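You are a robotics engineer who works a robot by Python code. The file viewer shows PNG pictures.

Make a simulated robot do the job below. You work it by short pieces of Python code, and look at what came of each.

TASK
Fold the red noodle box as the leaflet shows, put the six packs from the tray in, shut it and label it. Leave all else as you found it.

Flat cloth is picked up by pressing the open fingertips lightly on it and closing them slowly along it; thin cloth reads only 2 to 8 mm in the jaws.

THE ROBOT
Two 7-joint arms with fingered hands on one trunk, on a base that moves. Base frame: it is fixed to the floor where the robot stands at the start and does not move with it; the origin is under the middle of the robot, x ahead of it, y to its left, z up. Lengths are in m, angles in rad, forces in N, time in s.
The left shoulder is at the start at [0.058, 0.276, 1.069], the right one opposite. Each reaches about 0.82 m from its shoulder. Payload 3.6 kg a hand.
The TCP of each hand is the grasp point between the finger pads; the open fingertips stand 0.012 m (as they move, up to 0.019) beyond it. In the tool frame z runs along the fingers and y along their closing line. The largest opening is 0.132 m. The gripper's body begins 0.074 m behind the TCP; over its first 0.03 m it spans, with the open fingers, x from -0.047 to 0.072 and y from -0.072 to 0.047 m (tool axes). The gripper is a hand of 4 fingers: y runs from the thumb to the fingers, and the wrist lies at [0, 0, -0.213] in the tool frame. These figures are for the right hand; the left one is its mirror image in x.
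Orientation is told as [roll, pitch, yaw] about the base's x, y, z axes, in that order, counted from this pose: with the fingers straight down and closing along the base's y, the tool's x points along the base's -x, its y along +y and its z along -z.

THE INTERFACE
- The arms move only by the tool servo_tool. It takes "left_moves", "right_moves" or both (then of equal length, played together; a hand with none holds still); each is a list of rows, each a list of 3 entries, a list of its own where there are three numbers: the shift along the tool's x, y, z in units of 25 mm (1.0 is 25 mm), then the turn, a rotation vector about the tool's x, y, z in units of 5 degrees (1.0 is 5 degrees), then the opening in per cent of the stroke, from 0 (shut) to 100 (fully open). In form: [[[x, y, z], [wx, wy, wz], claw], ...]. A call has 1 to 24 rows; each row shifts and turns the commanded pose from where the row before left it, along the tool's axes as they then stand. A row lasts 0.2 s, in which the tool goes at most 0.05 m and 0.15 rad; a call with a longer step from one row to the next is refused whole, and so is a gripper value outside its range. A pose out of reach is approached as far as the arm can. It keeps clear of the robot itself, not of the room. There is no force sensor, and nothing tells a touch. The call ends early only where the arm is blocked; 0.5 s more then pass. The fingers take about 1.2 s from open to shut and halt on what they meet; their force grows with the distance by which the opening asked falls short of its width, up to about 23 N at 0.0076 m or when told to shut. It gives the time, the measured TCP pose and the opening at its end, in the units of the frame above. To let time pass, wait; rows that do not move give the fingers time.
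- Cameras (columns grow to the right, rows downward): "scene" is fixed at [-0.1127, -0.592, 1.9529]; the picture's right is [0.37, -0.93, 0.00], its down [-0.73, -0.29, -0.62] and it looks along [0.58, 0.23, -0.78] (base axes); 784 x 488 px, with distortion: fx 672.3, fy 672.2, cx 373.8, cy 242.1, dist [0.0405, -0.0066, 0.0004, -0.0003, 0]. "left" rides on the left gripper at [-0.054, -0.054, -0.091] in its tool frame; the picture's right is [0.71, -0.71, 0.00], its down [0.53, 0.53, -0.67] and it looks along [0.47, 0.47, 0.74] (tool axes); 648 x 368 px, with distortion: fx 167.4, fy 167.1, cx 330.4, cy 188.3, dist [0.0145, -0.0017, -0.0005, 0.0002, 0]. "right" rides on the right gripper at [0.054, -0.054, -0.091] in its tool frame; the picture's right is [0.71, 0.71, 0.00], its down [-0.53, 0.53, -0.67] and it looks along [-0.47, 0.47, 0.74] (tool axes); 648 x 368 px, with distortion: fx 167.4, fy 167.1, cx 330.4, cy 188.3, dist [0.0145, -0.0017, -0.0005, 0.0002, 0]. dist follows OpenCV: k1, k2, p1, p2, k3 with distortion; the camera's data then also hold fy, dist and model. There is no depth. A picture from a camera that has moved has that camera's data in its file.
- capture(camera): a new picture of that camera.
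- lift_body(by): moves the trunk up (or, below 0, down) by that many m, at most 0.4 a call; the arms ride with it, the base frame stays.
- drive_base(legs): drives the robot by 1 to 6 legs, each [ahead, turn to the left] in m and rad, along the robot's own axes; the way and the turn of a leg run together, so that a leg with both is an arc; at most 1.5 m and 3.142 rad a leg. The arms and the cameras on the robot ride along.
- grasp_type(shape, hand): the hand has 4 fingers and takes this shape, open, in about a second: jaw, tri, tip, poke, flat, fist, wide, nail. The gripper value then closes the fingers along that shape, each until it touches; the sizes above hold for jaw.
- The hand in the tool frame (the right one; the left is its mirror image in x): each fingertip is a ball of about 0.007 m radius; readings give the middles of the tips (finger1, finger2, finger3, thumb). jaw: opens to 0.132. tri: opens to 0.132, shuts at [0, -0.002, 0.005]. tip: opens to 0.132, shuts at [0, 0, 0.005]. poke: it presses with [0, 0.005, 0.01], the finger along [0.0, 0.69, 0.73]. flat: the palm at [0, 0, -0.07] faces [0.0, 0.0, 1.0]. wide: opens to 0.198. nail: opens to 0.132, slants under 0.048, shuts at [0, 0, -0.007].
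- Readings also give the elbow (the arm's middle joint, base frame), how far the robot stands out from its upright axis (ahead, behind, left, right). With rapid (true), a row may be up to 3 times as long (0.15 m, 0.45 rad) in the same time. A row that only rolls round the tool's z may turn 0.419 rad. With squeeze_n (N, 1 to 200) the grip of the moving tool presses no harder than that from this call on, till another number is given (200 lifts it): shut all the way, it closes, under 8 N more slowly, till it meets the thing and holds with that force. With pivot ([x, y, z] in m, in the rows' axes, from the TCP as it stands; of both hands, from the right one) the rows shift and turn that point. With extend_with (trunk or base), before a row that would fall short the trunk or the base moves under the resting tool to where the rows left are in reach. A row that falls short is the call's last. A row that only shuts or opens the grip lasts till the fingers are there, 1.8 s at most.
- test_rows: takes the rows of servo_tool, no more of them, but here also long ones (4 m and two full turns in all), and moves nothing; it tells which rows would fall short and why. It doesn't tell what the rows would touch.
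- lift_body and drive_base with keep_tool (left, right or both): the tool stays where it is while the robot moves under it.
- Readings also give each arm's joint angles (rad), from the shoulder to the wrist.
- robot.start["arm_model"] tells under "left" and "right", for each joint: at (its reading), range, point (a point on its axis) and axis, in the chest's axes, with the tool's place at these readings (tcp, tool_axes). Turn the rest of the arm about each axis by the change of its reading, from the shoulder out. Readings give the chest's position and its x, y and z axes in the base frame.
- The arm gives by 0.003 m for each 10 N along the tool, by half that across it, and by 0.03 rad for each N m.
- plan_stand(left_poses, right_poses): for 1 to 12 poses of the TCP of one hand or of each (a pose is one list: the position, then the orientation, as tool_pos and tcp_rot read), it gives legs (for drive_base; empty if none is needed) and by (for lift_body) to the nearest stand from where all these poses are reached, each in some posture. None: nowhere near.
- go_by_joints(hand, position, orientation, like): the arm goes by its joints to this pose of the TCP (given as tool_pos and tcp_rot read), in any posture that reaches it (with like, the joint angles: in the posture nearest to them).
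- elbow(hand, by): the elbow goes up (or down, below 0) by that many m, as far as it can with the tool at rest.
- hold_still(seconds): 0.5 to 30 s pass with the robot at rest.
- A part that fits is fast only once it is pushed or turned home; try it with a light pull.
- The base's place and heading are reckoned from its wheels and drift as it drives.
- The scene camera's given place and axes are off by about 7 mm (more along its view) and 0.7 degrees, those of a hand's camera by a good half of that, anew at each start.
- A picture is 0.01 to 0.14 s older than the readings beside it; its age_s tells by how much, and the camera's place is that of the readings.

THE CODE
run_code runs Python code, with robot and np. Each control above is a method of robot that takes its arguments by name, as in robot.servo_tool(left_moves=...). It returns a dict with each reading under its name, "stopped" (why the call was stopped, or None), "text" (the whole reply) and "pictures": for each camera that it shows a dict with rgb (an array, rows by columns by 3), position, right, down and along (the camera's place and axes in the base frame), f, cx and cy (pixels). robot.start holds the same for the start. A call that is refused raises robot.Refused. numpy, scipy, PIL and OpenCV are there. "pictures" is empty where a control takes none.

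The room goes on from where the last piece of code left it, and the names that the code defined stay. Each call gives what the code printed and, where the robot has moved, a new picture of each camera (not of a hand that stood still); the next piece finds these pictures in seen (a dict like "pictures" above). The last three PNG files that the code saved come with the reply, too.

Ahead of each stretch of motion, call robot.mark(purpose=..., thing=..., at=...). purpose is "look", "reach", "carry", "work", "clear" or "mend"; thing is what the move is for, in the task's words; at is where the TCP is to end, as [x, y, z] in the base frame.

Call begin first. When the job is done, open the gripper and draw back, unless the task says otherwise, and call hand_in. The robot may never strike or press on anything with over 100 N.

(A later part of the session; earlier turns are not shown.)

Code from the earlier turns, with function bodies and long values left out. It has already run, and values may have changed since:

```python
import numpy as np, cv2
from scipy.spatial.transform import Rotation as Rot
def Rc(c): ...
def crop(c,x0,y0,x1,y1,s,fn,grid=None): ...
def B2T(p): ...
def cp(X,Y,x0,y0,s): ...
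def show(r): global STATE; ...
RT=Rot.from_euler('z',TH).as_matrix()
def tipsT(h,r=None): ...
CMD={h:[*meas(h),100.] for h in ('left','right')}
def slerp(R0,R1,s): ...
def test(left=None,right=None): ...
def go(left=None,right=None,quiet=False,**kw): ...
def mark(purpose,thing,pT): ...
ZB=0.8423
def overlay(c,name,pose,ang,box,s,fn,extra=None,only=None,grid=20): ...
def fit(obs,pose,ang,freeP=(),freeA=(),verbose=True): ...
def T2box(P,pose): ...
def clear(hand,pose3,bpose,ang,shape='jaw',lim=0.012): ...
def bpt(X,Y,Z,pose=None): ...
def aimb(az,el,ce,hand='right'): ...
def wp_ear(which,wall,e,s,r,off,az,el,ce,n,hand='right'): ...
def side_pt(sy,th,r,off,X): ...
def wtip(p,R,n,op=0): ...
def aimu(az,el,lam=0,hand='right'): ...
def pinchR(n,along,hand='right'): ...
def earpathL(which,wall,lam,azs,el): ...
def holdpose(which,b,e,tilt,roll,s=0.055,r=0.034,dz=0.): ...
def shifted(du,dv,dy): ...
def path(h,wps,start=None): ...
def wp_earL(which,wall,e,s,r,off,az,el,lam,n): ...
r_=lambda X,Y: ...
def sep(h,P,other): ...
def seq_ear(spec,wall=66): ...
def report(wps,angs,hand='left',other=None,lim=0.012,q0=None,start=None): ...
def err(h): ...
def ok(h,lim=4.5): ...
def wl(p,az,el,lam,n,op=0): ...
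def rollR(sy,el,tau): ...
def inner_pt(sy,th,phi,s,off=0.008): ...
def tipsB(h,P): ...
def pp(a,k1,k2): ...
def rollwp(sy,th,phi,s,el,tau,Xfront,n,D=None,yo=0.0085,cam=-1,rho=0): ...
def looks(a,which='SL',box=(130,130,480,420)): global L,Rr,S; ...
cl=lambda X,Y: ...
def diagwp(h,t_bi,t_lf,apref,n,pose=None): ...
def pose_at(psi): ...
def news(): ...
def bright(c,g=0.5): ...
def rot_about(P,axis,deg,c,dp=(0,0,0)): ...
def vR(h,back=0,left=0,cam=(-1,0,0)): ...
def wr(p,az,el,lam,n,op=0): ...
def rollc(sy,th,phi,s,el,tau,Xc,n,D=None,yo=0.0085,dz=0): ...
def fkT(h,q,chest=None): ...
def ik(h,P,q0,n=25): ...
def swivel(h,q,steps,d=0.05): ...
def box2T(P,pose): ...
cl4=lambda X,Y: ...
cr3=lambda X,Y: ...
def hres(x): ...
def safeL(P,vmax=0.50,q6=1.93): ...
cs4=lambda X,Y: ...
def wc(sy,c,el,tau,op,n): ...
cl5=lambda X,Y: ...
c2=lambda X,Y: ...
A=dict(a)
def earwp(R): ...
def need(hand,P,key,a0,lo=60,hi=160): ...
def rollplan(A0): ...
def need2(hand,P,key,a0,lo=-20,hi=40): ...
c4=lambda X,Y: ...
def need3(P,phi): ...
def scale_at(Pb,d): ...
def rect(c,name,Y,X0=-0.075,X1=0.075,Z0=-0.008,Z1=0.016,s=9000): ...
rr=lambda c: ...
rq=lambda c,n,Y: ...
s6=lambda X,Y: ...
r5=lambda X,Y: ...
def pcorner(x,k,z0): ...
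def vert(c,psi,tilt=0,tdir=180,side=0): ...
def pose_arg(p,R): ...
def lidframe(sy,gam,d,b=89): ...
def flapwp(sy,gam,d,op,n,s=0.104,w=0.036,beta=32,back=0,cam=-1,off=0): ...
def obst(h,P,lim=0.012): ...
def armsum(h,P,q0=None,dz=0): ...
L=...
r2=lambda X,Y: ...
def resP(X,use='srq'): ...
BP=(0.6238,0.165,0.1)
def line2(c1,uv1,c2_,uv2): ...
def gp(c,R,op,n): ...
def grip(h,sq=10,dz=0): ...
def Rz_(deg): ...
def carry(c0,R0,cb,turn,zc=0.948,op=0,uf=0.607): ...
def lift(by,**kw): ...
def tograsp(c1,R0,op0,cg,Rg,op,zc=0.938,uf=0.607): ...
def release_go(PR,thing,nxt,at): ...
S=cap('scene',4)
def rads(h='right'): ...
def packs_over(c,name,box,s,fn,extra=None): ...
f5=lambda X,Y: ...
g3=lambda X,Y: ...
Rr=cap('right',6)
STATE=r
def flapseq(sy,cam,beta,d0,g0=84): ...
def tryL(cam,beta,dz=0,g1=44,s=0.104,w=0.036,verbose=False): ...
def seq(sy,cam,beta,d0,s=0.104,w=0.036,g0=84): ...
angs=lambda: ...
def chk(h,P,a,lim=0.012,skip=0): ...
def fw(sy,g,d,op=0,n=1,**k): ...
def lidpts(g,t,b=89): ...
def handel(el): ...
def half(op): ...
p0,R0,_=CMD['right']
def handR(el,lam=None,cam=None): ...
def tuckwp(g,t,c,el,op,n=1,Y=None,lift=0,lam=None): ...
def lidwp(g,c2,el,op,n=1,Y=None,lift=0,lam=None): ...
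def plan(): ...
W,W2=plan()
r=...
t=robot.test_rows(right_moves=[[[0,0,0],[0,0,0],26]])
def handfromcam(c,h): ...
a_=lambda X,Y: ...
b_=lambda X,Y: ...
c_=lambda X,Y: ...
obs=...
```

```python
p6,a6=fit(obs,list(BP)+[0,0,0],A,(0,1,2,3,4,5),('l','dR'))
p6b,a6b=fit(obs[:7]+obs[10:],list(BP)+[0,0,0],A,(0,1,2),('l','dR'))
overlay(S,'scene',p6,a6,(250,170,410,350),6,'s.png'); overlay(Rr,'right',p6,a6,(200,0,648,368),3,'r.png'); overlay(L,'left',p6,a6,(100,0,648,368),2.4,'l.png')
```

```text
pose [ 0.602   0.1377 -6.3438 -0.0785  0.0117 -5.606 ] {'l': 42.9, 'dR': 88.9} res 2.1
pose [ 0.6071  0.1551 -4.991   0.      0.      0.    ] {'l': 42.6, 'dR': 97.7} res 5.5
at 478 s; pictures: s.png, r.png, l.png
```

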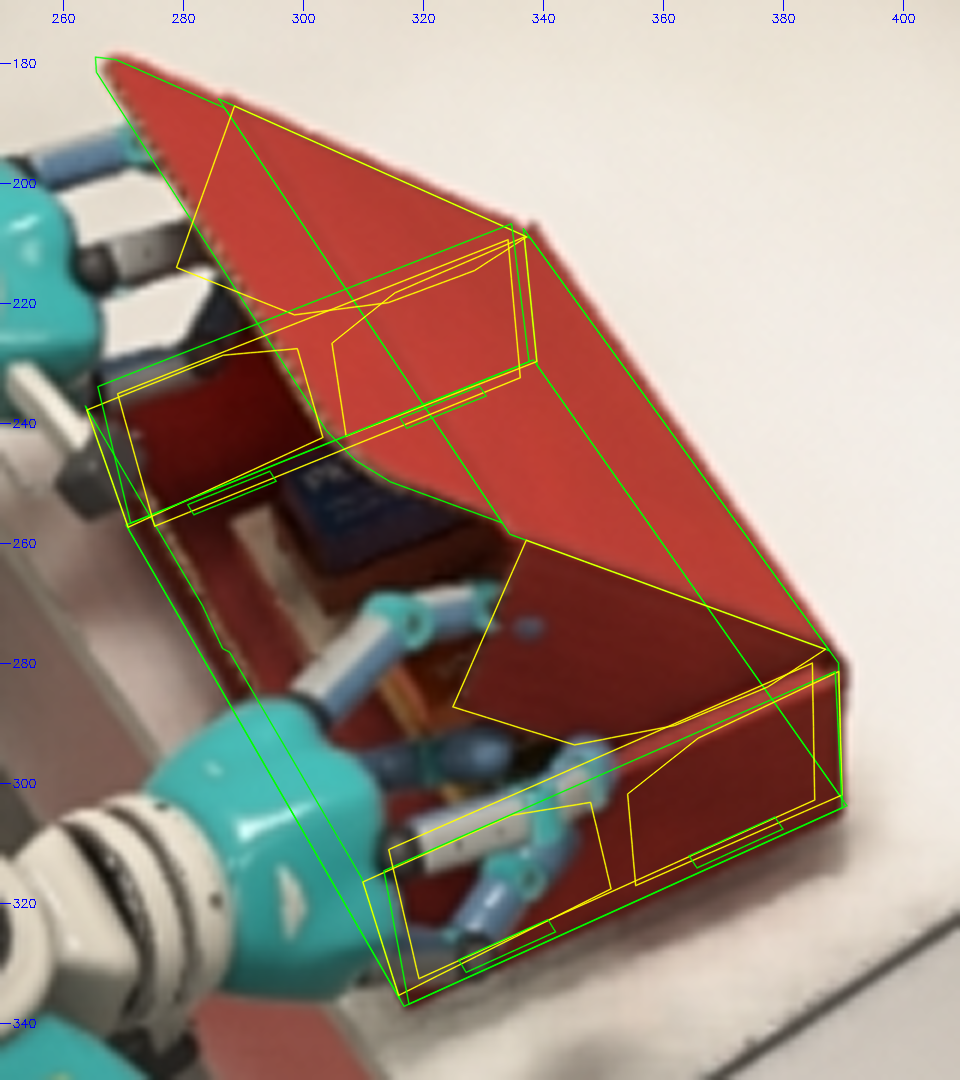

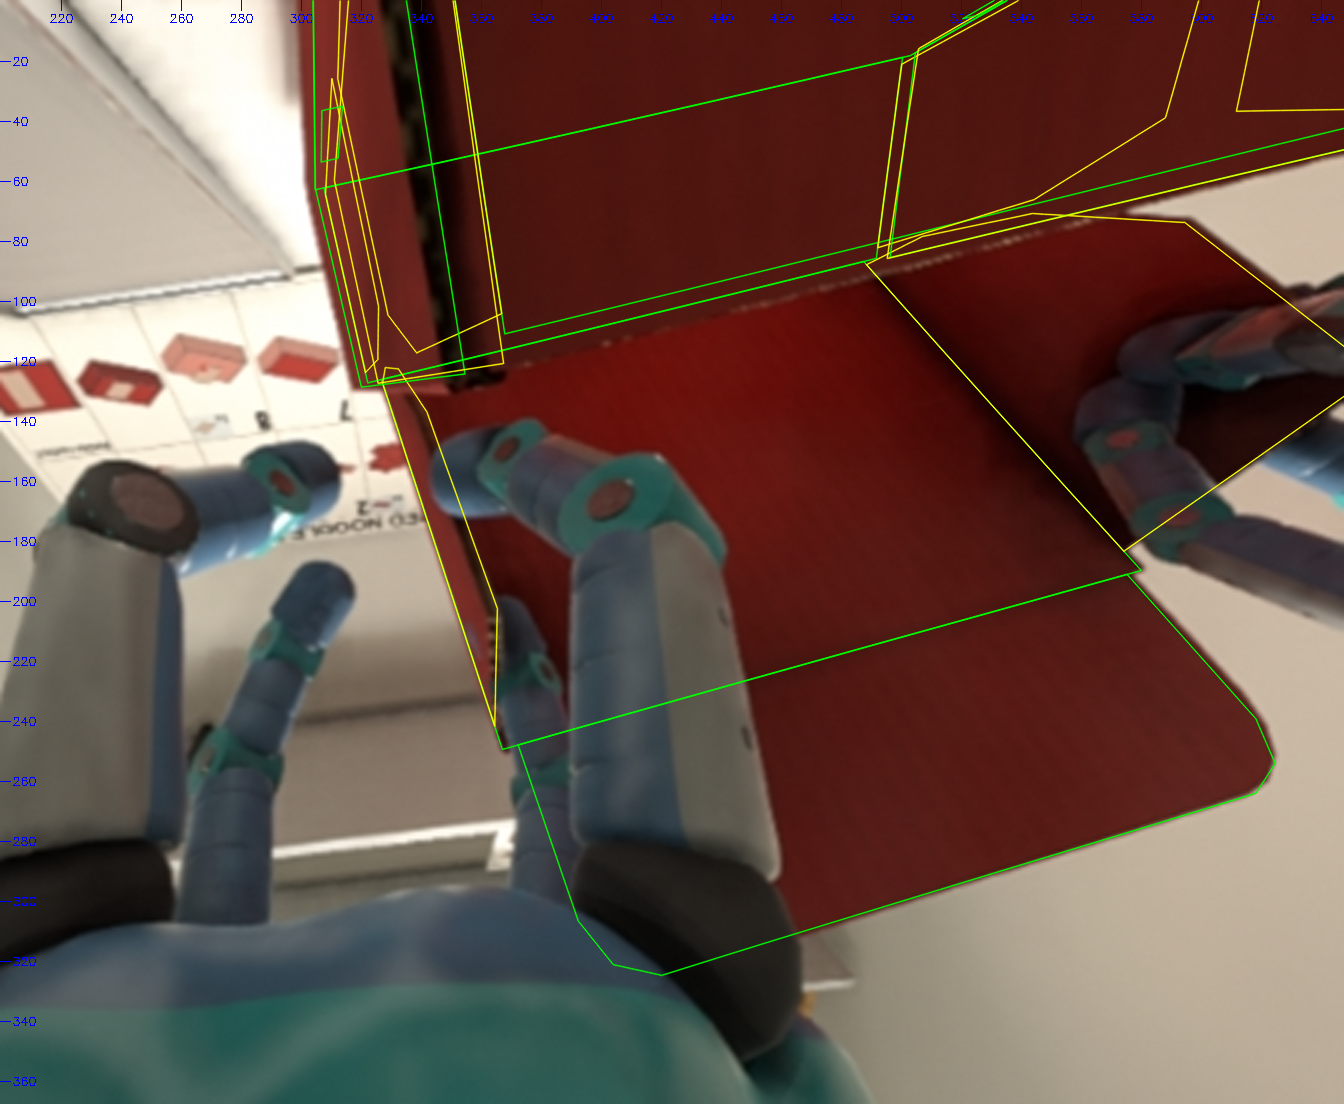

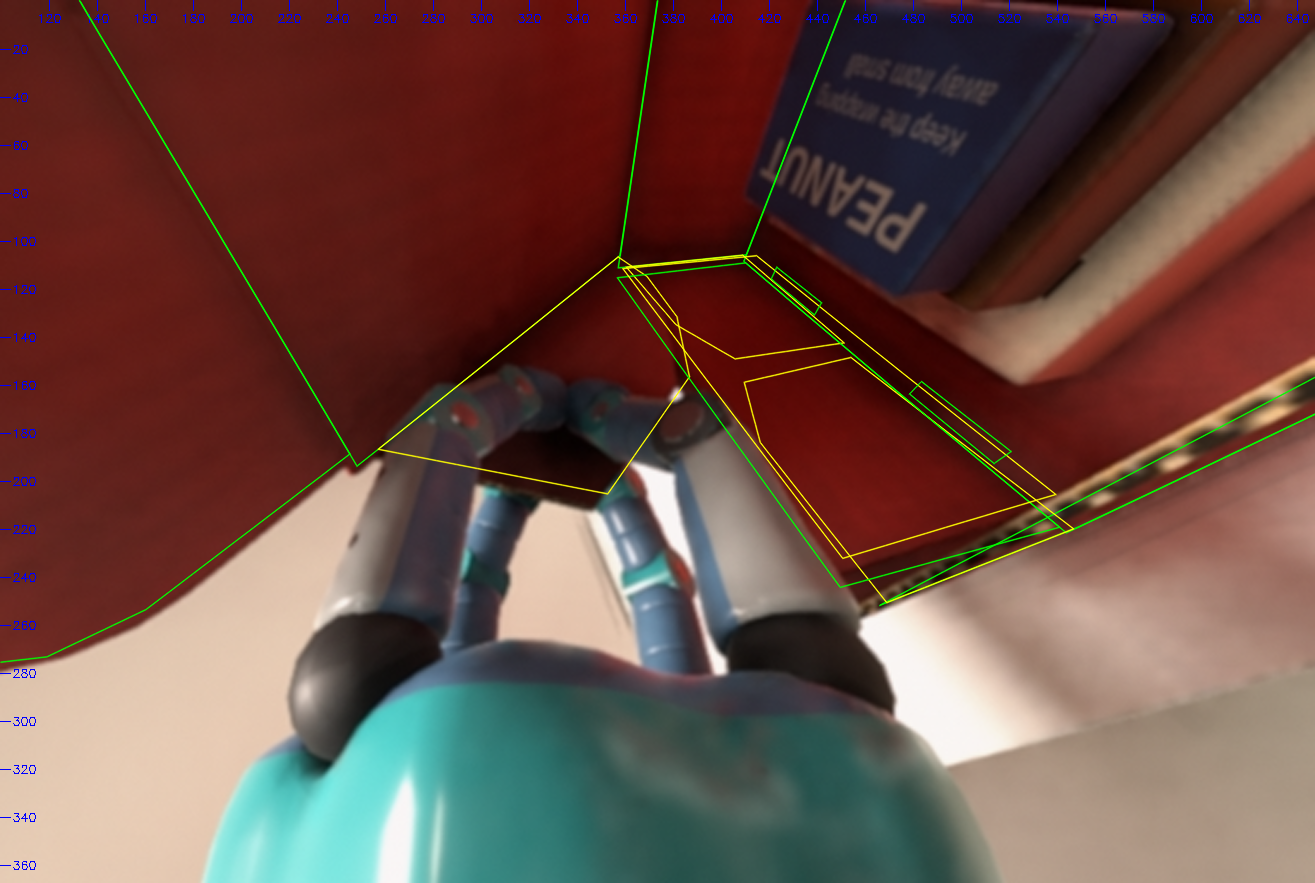

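```python
pR,RR=handfromcam(Rr,'right'); rr=0.007+0.066*0.26
tipsR=pR+np.array([[rr,0,0.005],[0,rr,0.005],[-rr,0,0.005],[0,-rr,0.005]])@RR.T
R6=Rot.from_euler('xyz',[p6[5],p6[3],p6[2]],degrees=True).as_matrix(); o6=np.array([p6[0],p6[1],ZB+p6[4]])
tb=(tipsR-o6)@R6; print(tb.round(4))
H,es,ew,no=lidframe(-1,91-a6['l'],90); print('s,w',((tb-H)@es).round(4),((tb-H)@ew).round(4))
k=np.argmax(tb[:,1]+tb[:,2]); tgt=bpt(tb[k,0],-0.0975,tb[k,2]-0.002); print(k,tipsR[k].round(4),tgt.round(4),(tgt-tipsR[k]).round(4))
Rn=slerp(R0,W[-1][1],0.05); loc=np.array([[rr,0,0.005],[0,rr,0.005],[-rr,0,0.005],[0,-rr,0.005]])[k]
pn=tgt-Rn@loc; print(pn.round(4),CMD['right'][0].round(4),p0.round(4))
Wm=[(pn+[0,-0.004,0.001],Rn,26.,4),(pn+[0,0.006,0.002],Rn,26.,2)]
Pm=path('right',Wm); print(clear('right',Pm[-1],BP,dict(A,l=44)),sep('right',Pm[-1],CMD['left'])); test(None,Pm)
```

```text
[[-0.0361 -0.1078  0.0897]
 [-0.023  -0.1127  0.1208]
 [-0.0183 -0.1458  0.1136]
 [-0.0314 -0.1408  0.0824]]
s,w [0.0939 0.1083 0.0998 0.0854] [0.0706 0.04   0.0413 0.0719]
1 [0.5679 0.0405 0.9853] [0.601  0.0675 0.9611] [ 0.0331  0.027  -0.0241]
[0.5911 0.0521 0.9446] [0.5581 0.0169 0.9703] [0.6002 0.0608 0.9602]
{'f': 'f1 12', 'dR': 'f2 6', 'oR': 'f4 8'} 0.06
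right 6 every row is in reach
right
at 478 s; pictures: scene
```

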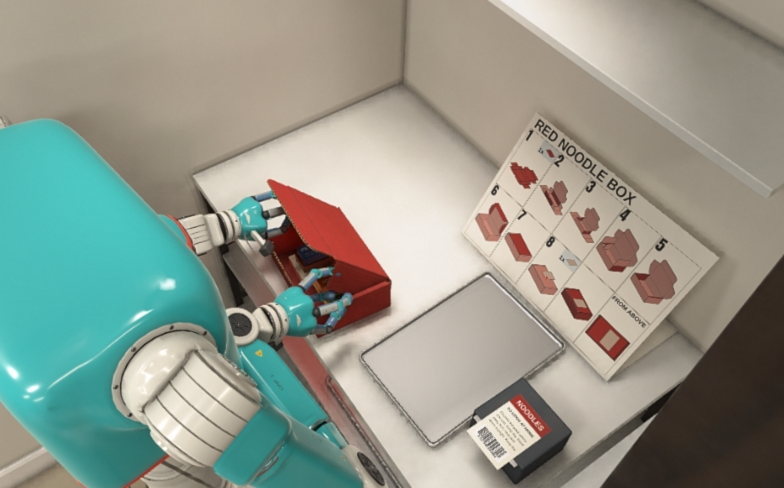

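```python
mark('mend','red noodle box',Pm[-1][0]); r=go(None,Pm)
for h in ('left','right'): print(h,err(h),rads(h).round(4),STATE[h+'_opening'])
A.update(l=43)
looks(A,'SLR',box=(200,100,480,360))
```

```text
left p [0.5987 0.2691 0.9597] z [ 0.96  0.05 -0.27] y [0.14 0.76 0.63] open 0.0031 elb [0.14  0.392 0.968] q [-0.14  0.16 -0.65  2.06 -0.73 -0.76  1.63]
right p [0.5914 0.0602 0.9473] z [ 0.96 -0.01 -0.26] y [0.21 0.64 0.74] open 0.0347 elb [ 0.394 -0.23   0.997] q [ 0.38  0.28 -1.32  1.91 -0.89 -1.68  0.78]
chest [0.194 0.079 1.277] t 480.2
right joints allow a turn about the tool's z of [2.618, -4.189]
 err right [0.3 2.2 0.7] [ 0.1 -0.2 -0.2]
left (array([-1.24880042,  0.01241104, -0.84311884]), array([-0.09671702, -0.21776224,  0.04757907])) [0.0103 0.0076 0.0092 0.0072] 0.0031
right (array([0.32516647, 2.18143834, 0.66754835]), array([ 0.11756969, -0.16449006, -0.15910816])) [0.024  0.0228 0.0245 0.0235] 0.0347
at 480 s; pictures: scene, right, left, s.png, l.png, r.png
```

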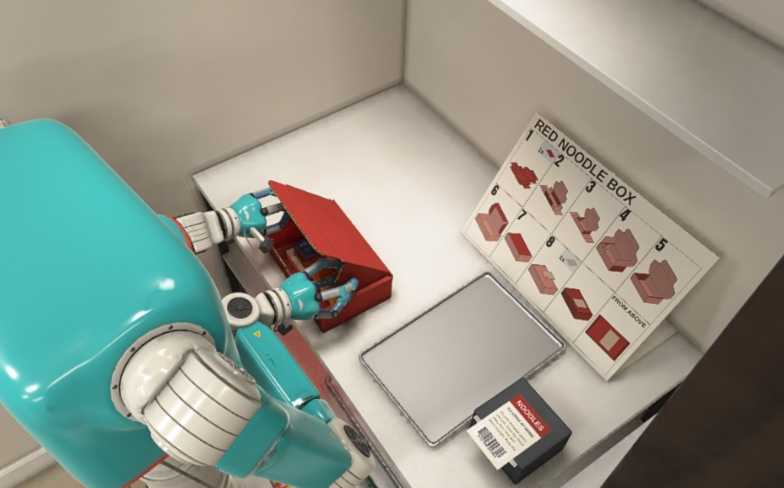

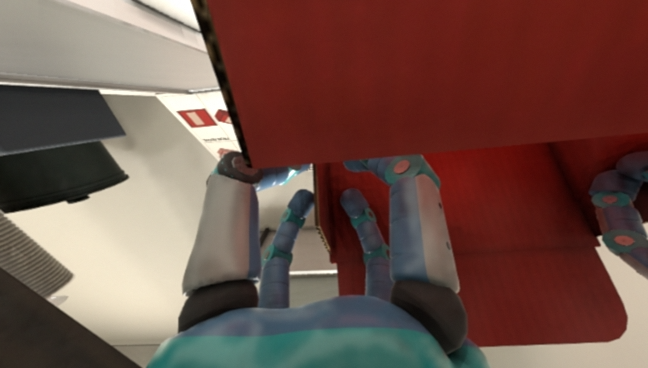

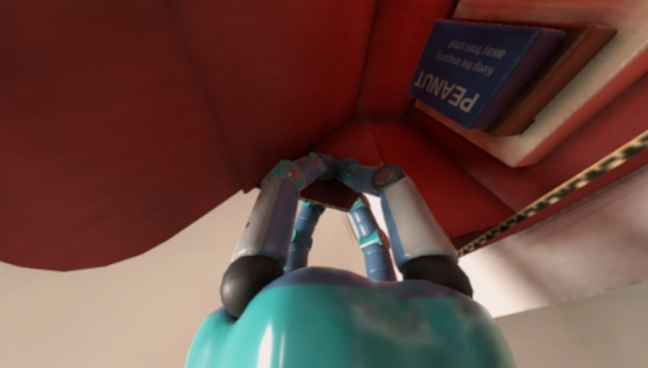

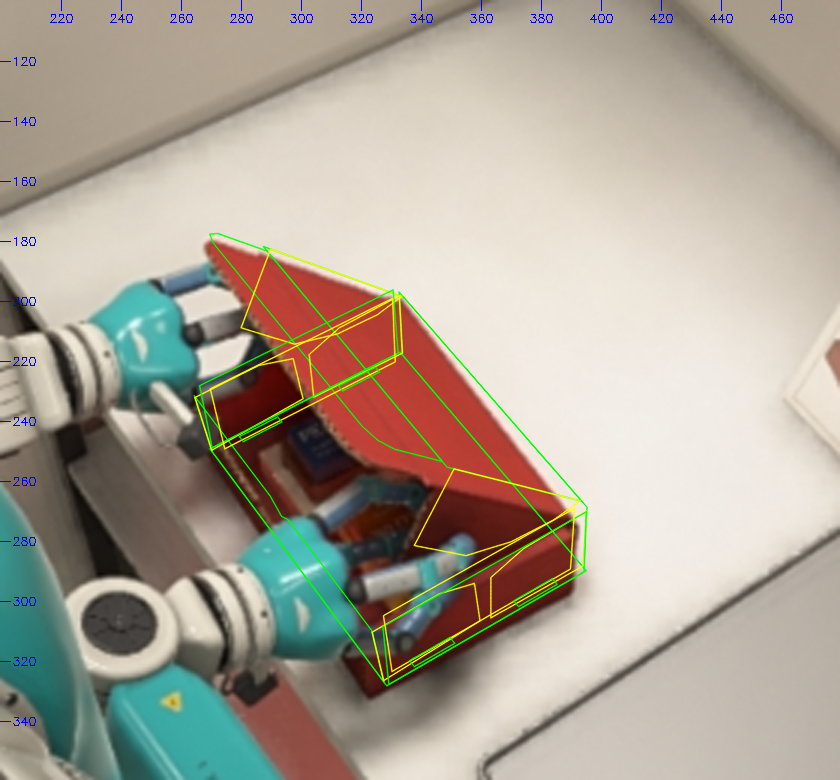

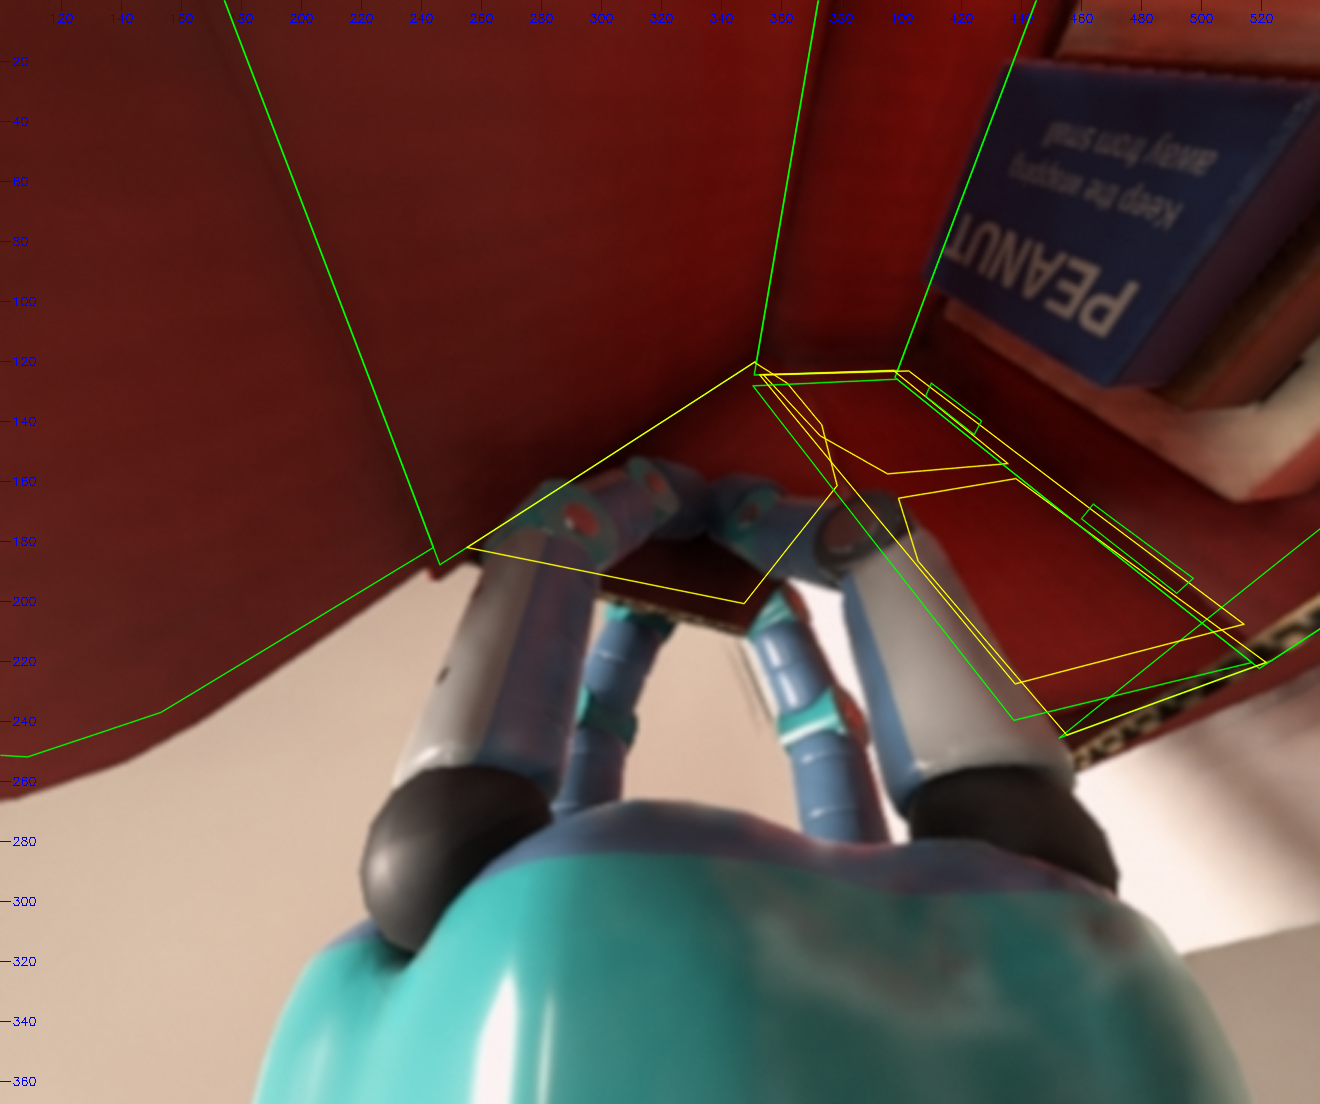

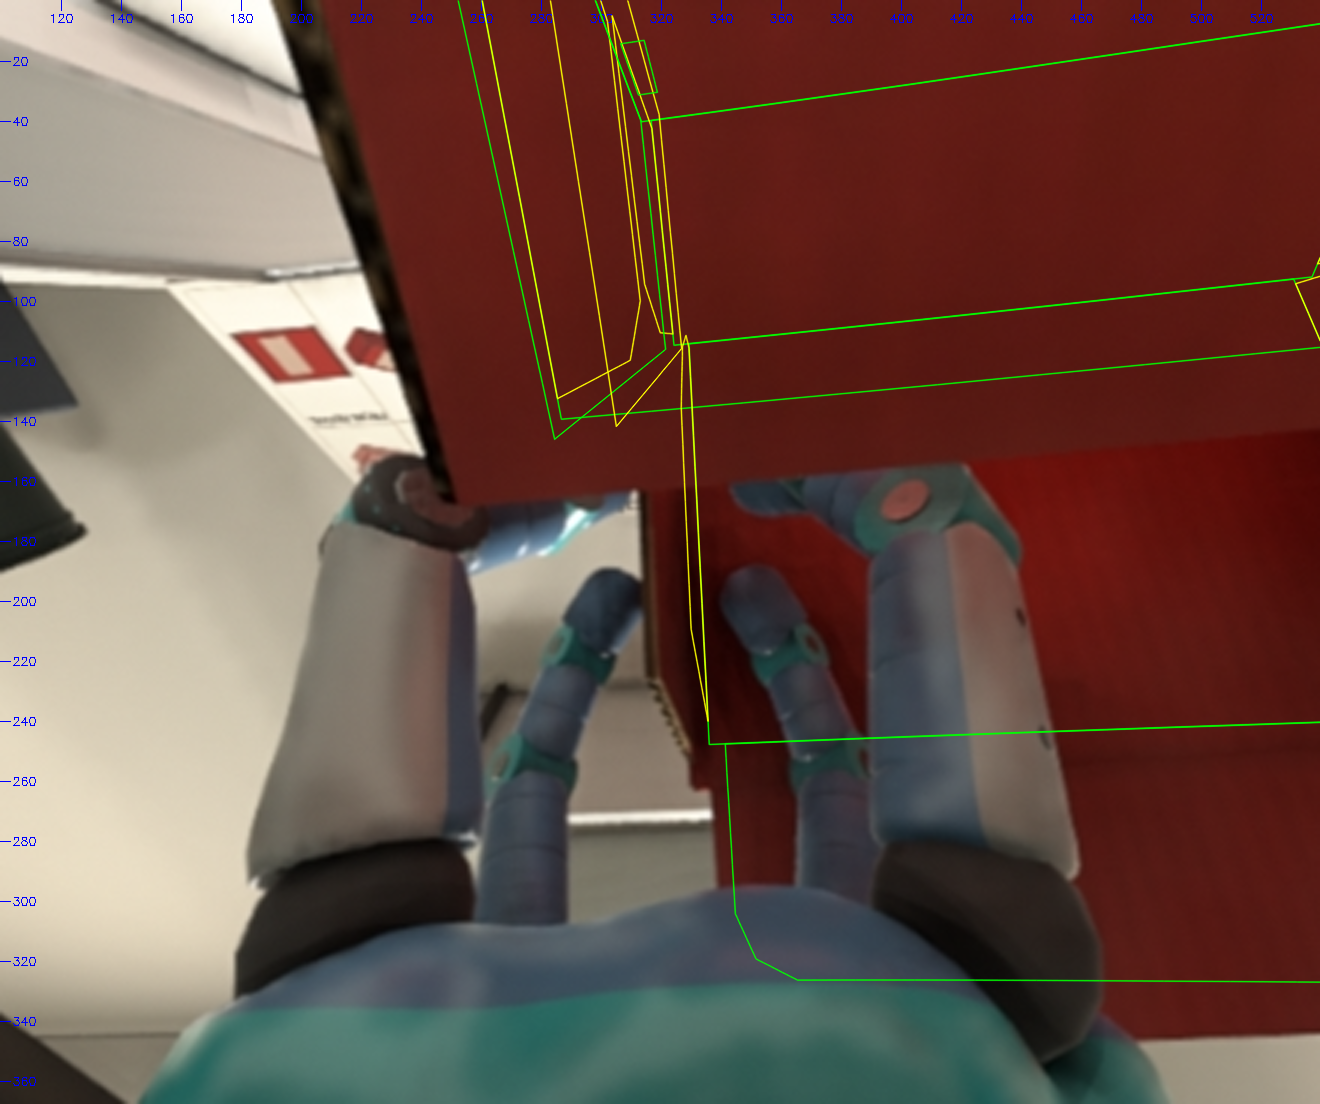

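```python
crop(bright(S,0.8),250,170,410,350,6,'a.png',10)
crop(bright(Rr,0.6),180,0,648,368,2.8,'b.png',20)
```

```text
at 480 s; pictures: a.png, b.png
```

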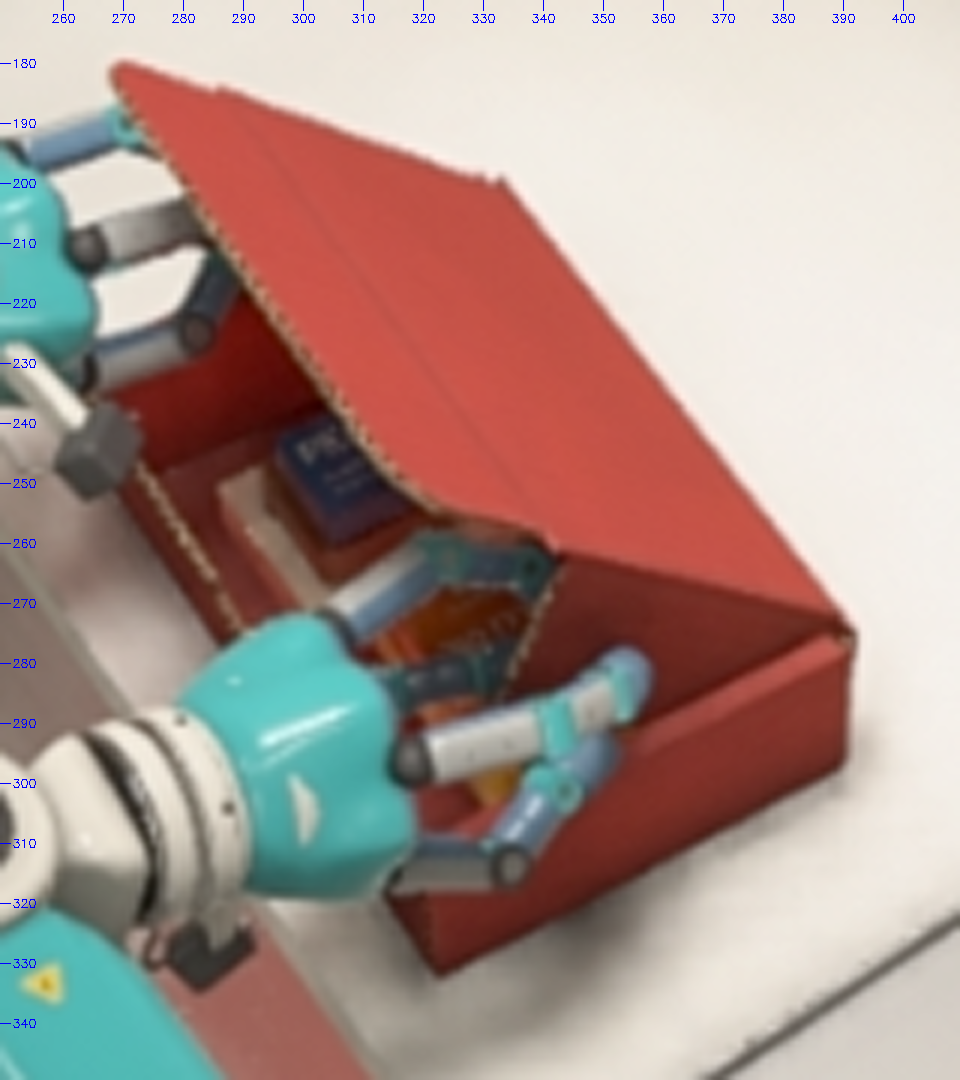

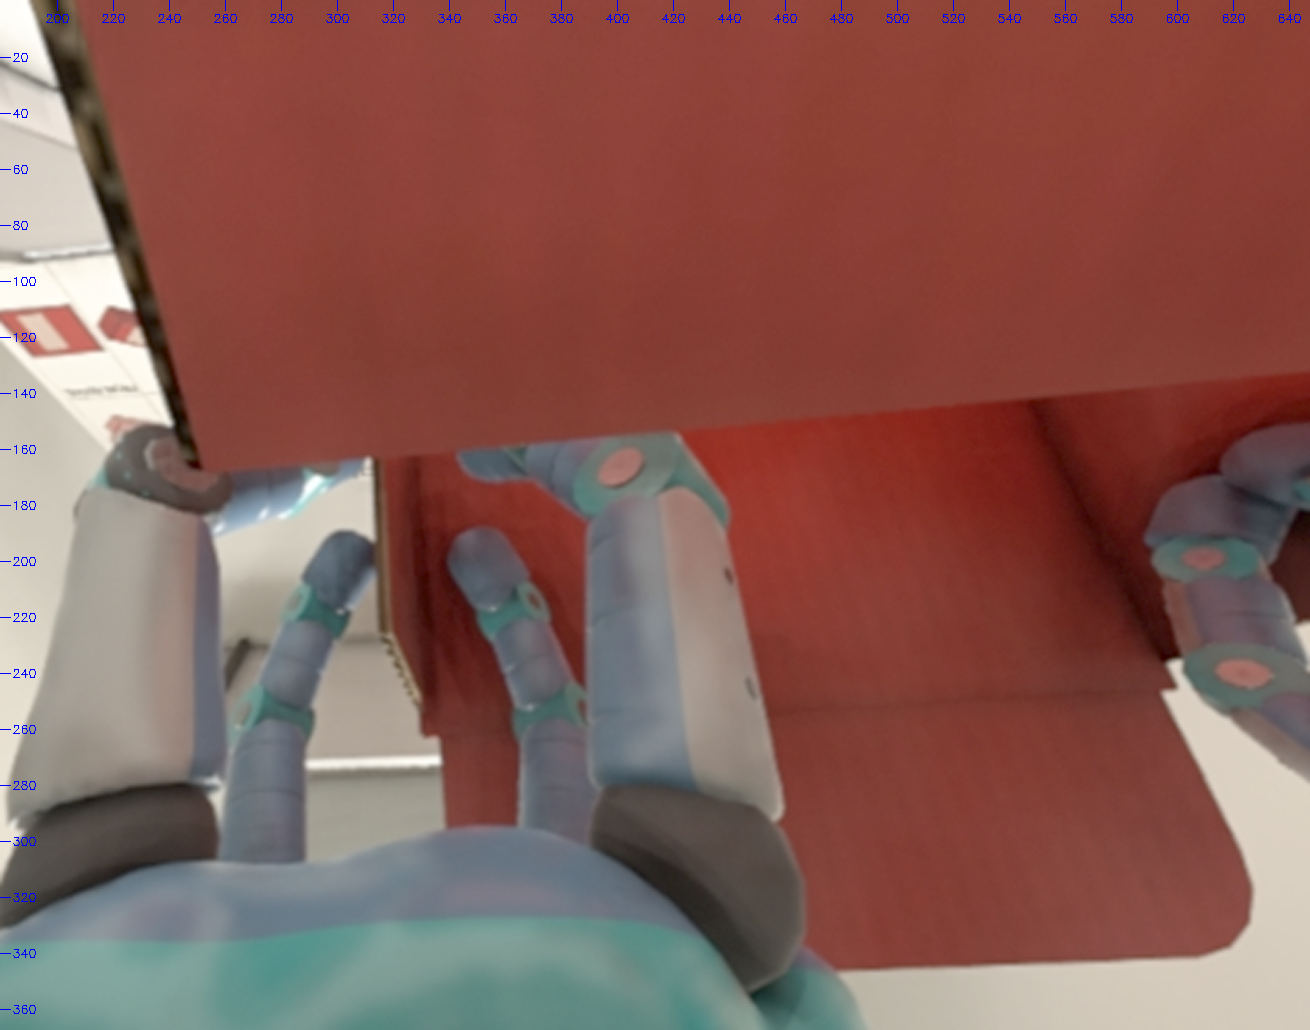

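```python
a_=lambda X,Y: cp(X,Y,250,170,6); b_=lambda X,Y: cp(X,Y,180,0,2.8)
obs=[(S,'scene','b',2,a_(500,181)),(S,'scene','b',1,a_(853,636)),(S,'scene','base',1,a_(843,764)),(S,'scene','base',0,a_(441,972)),(S,'scene','l',1,a_(556,552)),(S,'scene','l',2,a_(220,91)),
 (Rr,'right','l',2,b_(1176,688)),(Rr,'right','l',1,b_(422,736)),(Rr,'right','dR',4,b_(383,634)),(L,'left','l',2,cp(434,579,100,0,3))]
p6,a6=fit(obs,list(BP)+[0,0,0],A,(0,1,2,3,4,5),('l','dR'))
p5,a5=fit(obs,list(BP)+[0,0],A,(0,1,2),('l','dR'))
BP=tuple(float(x) for x in p5[:3]); A.update(l=a5['l'],dR=a5['dR']); G0=91-a5['l']; print(G0)
print(T2box(tipsT('right'),BP).round(4),clear('right',CMD['right'],BP,A))
p0,R0,_=CMD['right']; Tk=tuckwp(G0,0,0.044,82,45,lift=0.012); Rt=Tk[1]
W=[(bpt(-0.04,-0.109,0.120),R0,26.,1),(bpt(-0.068,-0.109,0.138),slerp(R0,Rt,0.04),26.,2),(bpt(-0.070,-0.150,0.138),slerp(R0,Rt,0.16),26.,2),(bpt(-0.035,-0.175,0.145),slerp(R0,Rt,0.34),30.,2),(bpt(0.003,-0.178,0.185),slerp(R0,Rt,0.6),38.,3),(bpt(0.005,-0.14,0.235),slerp(R0,Rt,0.8),45.,2),(Tk[0]+[0.008,-0.025,0.008],Rt,45.,2),tuckwp(G0,0,0.044,82,45,lift=0.005)]
PR=path('right',W); chk('right',PR,A,0.018); armsum('right',PR); test(None,PR)
overlay(S,'scene',BP,A,(250,170,410,350),6,'s.png')
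```

```text
pose [ 0.6122  0.1588 -2.2014  0.8598  0.0026 -0.2464] {'l': 44.7, 'dR': 87.9} res 1.4
pose [ 0.6124  0.1598 -2.2745  0.      0.    ] {'l': 43.3, 'dR': 87.4} res 1.7
47.72939791634651
[[-0.0169 -0.082   0.0888]
 [-0.0075 -0.0855  0.1204]
 [-0.0068 -0.1186  0.119 ]
 [-0.0155 -0.1154  0.086 ]] {'dR': 'f4 -0', 'oR': 'f4 6', 'iR': 'f4 10'}
   right 0 {'dR': 'f2 7'}
   right 1 {'dR': 'f4 10'}
   right 15 {'t': 'f4 5'}
right 16 q min [ 0.29  0.28 -1.38  2.   -0.93 -1.81  0.63] max [ 0.81  0.82 -0.59  2.48  1.09 -1.41  0.73] elbow v -0.374 -0.231 cab 0.142 end [ 0.81  0.48 -0.69  2.07  1.01 -1.42  0.68] [ 0.52 -0.25  1.11]
right 16 every row is in reach
right
at 480 s; pictures: scene, s.png
```

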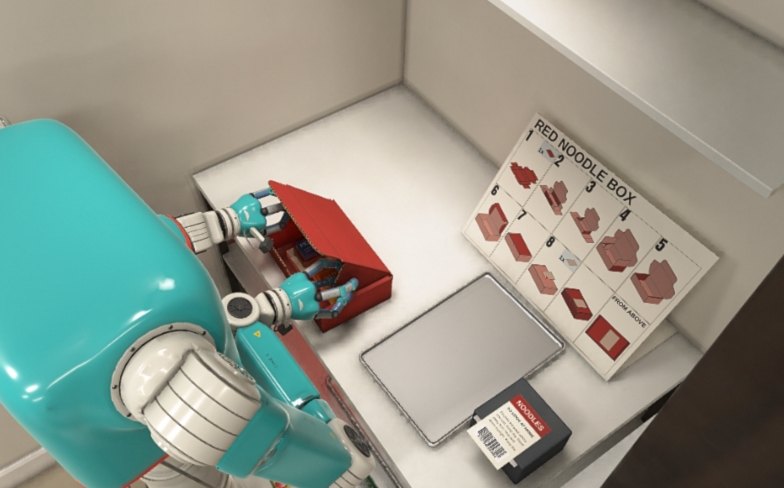

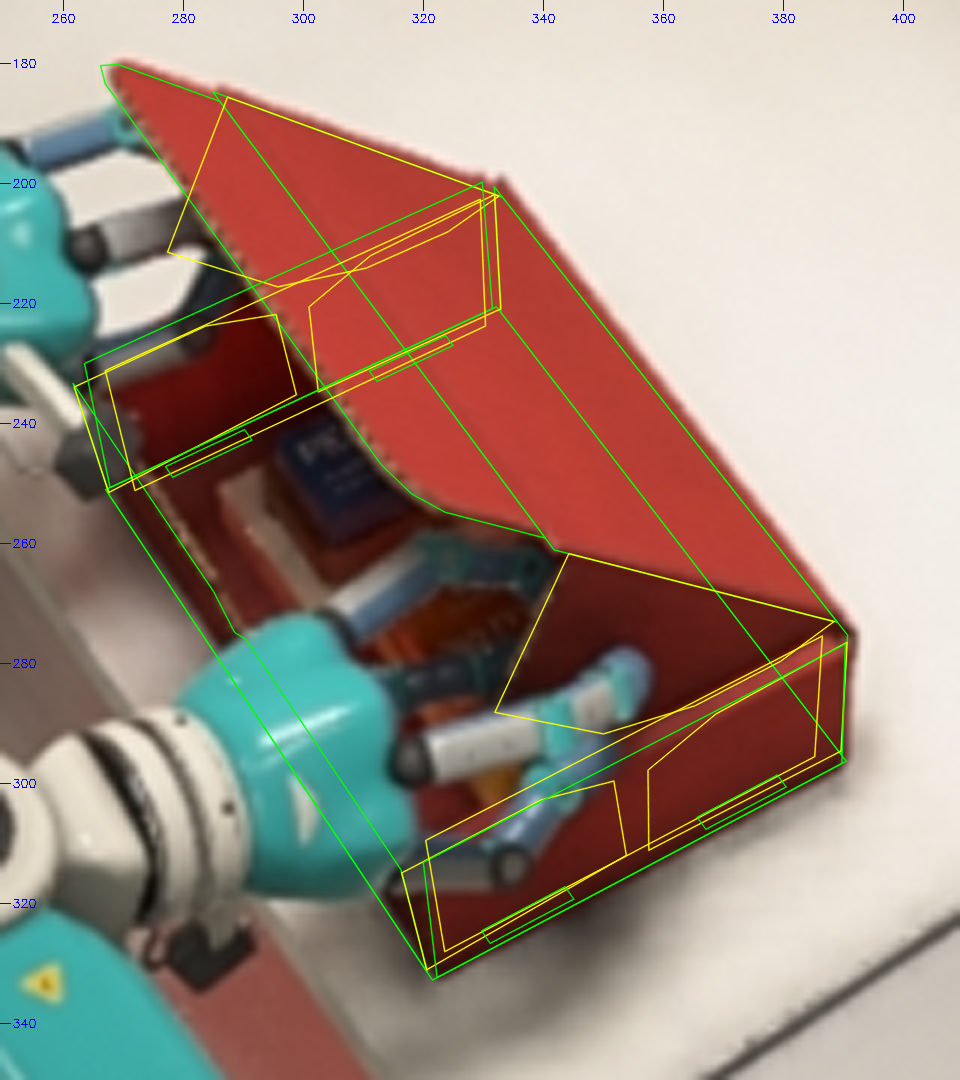

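```python
W0=[(p0+[-0.004,-0.006,0.003],R0,26.,1)]+W[:2]; P1=path('right',W0)
mark('clear','right dust flap',P1[-1][0]); r=go(None,P1)
looks(A,'SR',box=(200,100,480,360))
```

```text
left p [0.5988 0.2697 0.9594] z [ 0.96  0.05 -0.27] y [0.14 0.76 0.63] open 0.0031 elb [0.141 0.394 0.968] q [-0.14  0.16 -0.65  2.06 -0.73 -0.76  1.63]
right p [0.5392 0.0554 0.9798] z [ 0.95  0.01 -0.3 ] y [0.23 0.63 0.74] open 0.0347 elb [ 0.345 -0.23   0.98 ] q [ 0.23  0.25 -1.31  2.1  -1.   -1.71  0.59]
chest [0.194 0.079 1.276] t 481.5
right joints allow a turn about the tool's z of [2.618, -3.84]
 err right [-0.9  1.8 -0.5] [-0.1 -0.1 -0.1]
at 481 s; pictures: scene, right, s.png, r.png
```

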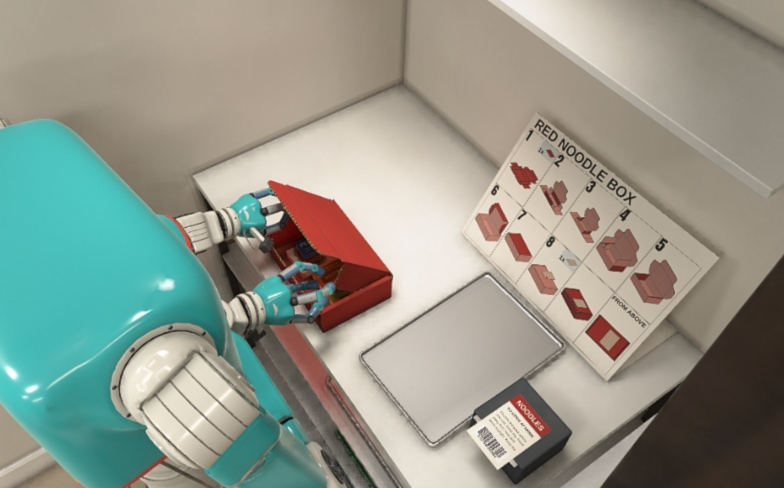

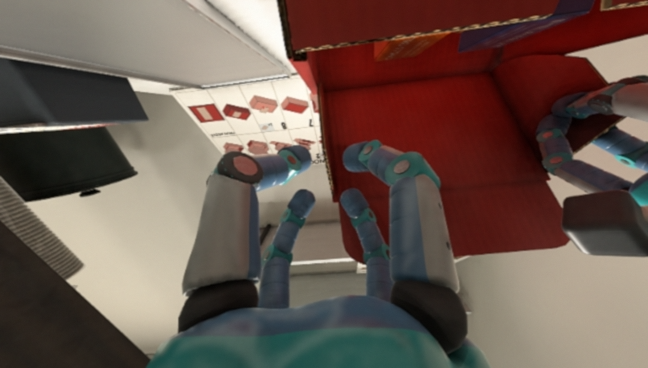

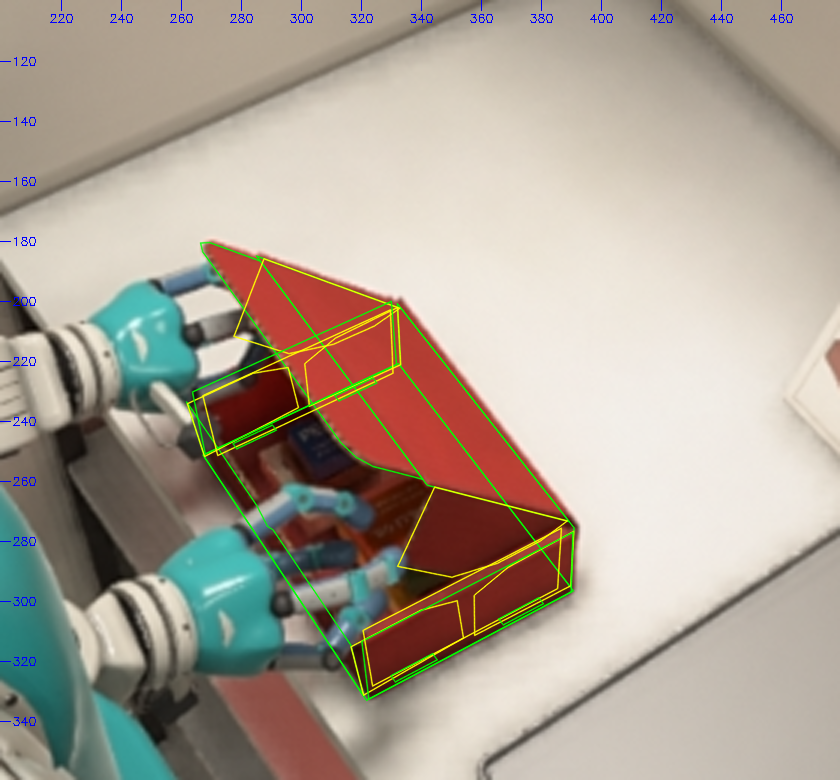

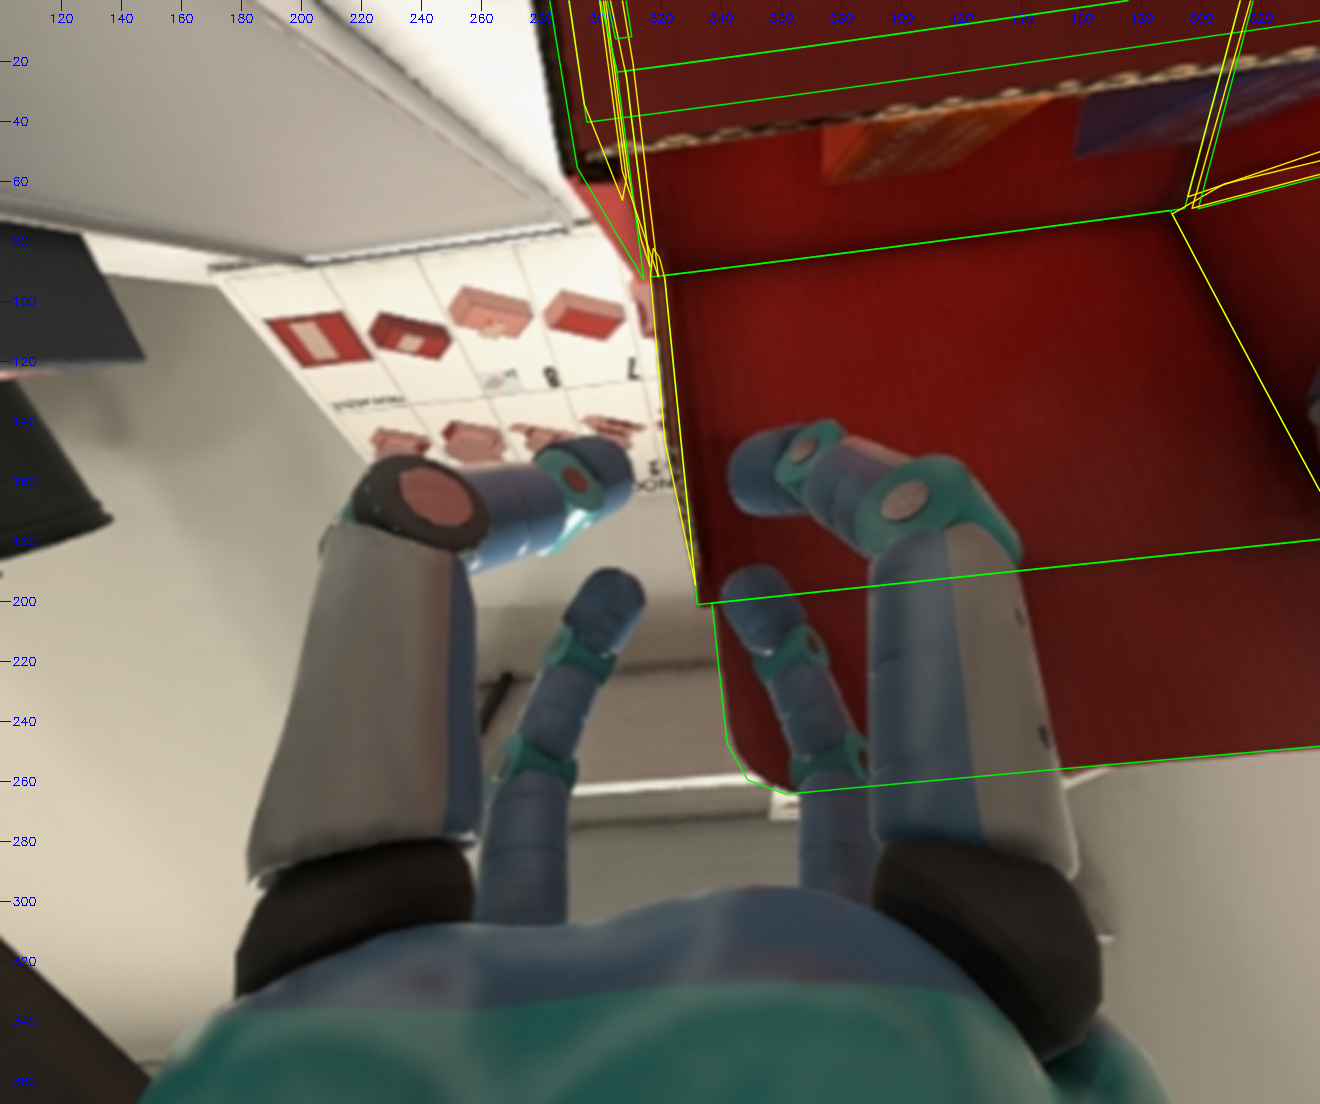

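```python
PR=path('right',W[2:]); chk('right',PR,A,0.018); armsum('right',PR)
mark('reach','tuck flap',PR[-1][0]); r=go(None,PR)
looks(A,'SLR',box=(200,100,480,360))
```

```text
right 12 {'t': 'f4 5'}
right 13 q min [ 0.18  0.33 -1.28  2.07 -0.91 -1.68  0.52] max [ 0.74  0.71 -0.48  2.48  1.02 -1.47  0.6 ] elbow v -0.357 -0.226 cab 0.165 end [ 0.74  0.37 -0.59  2.07  0.94 -1.54  0.6 ] [ 0.5  -0.23  1.08]
left p [0.5981 0.2709 0.9586] z [ 0.96  0.05 -0.27] y [0.14 0.76 0.63] open 0.0035 elb [0.14  0.39  0.968] q [-0.14  0.16 -0.65  2.06 -0.73 -0.76  1.63]
right p [0.5915 0.1384 1.0838] z [ 0.13  0.63 -0.76] y [0.66 0.52 0.55] open 0.0592 elb [ 0.502 -0.223  1.077] q [ 0.73  0.36 -0.59  2.09  0.93 -1.55  0.61]
chest [0.194 0.079 1.277] t 484.6
right joints allow a turn about the tool's z of [2.094, -6.283]
 err right [-2.8  1.3 -0.6] [-0.4 -0.  -0.1]
at 485 s; pictures: scene, right, s.png, l.png, r.png
```

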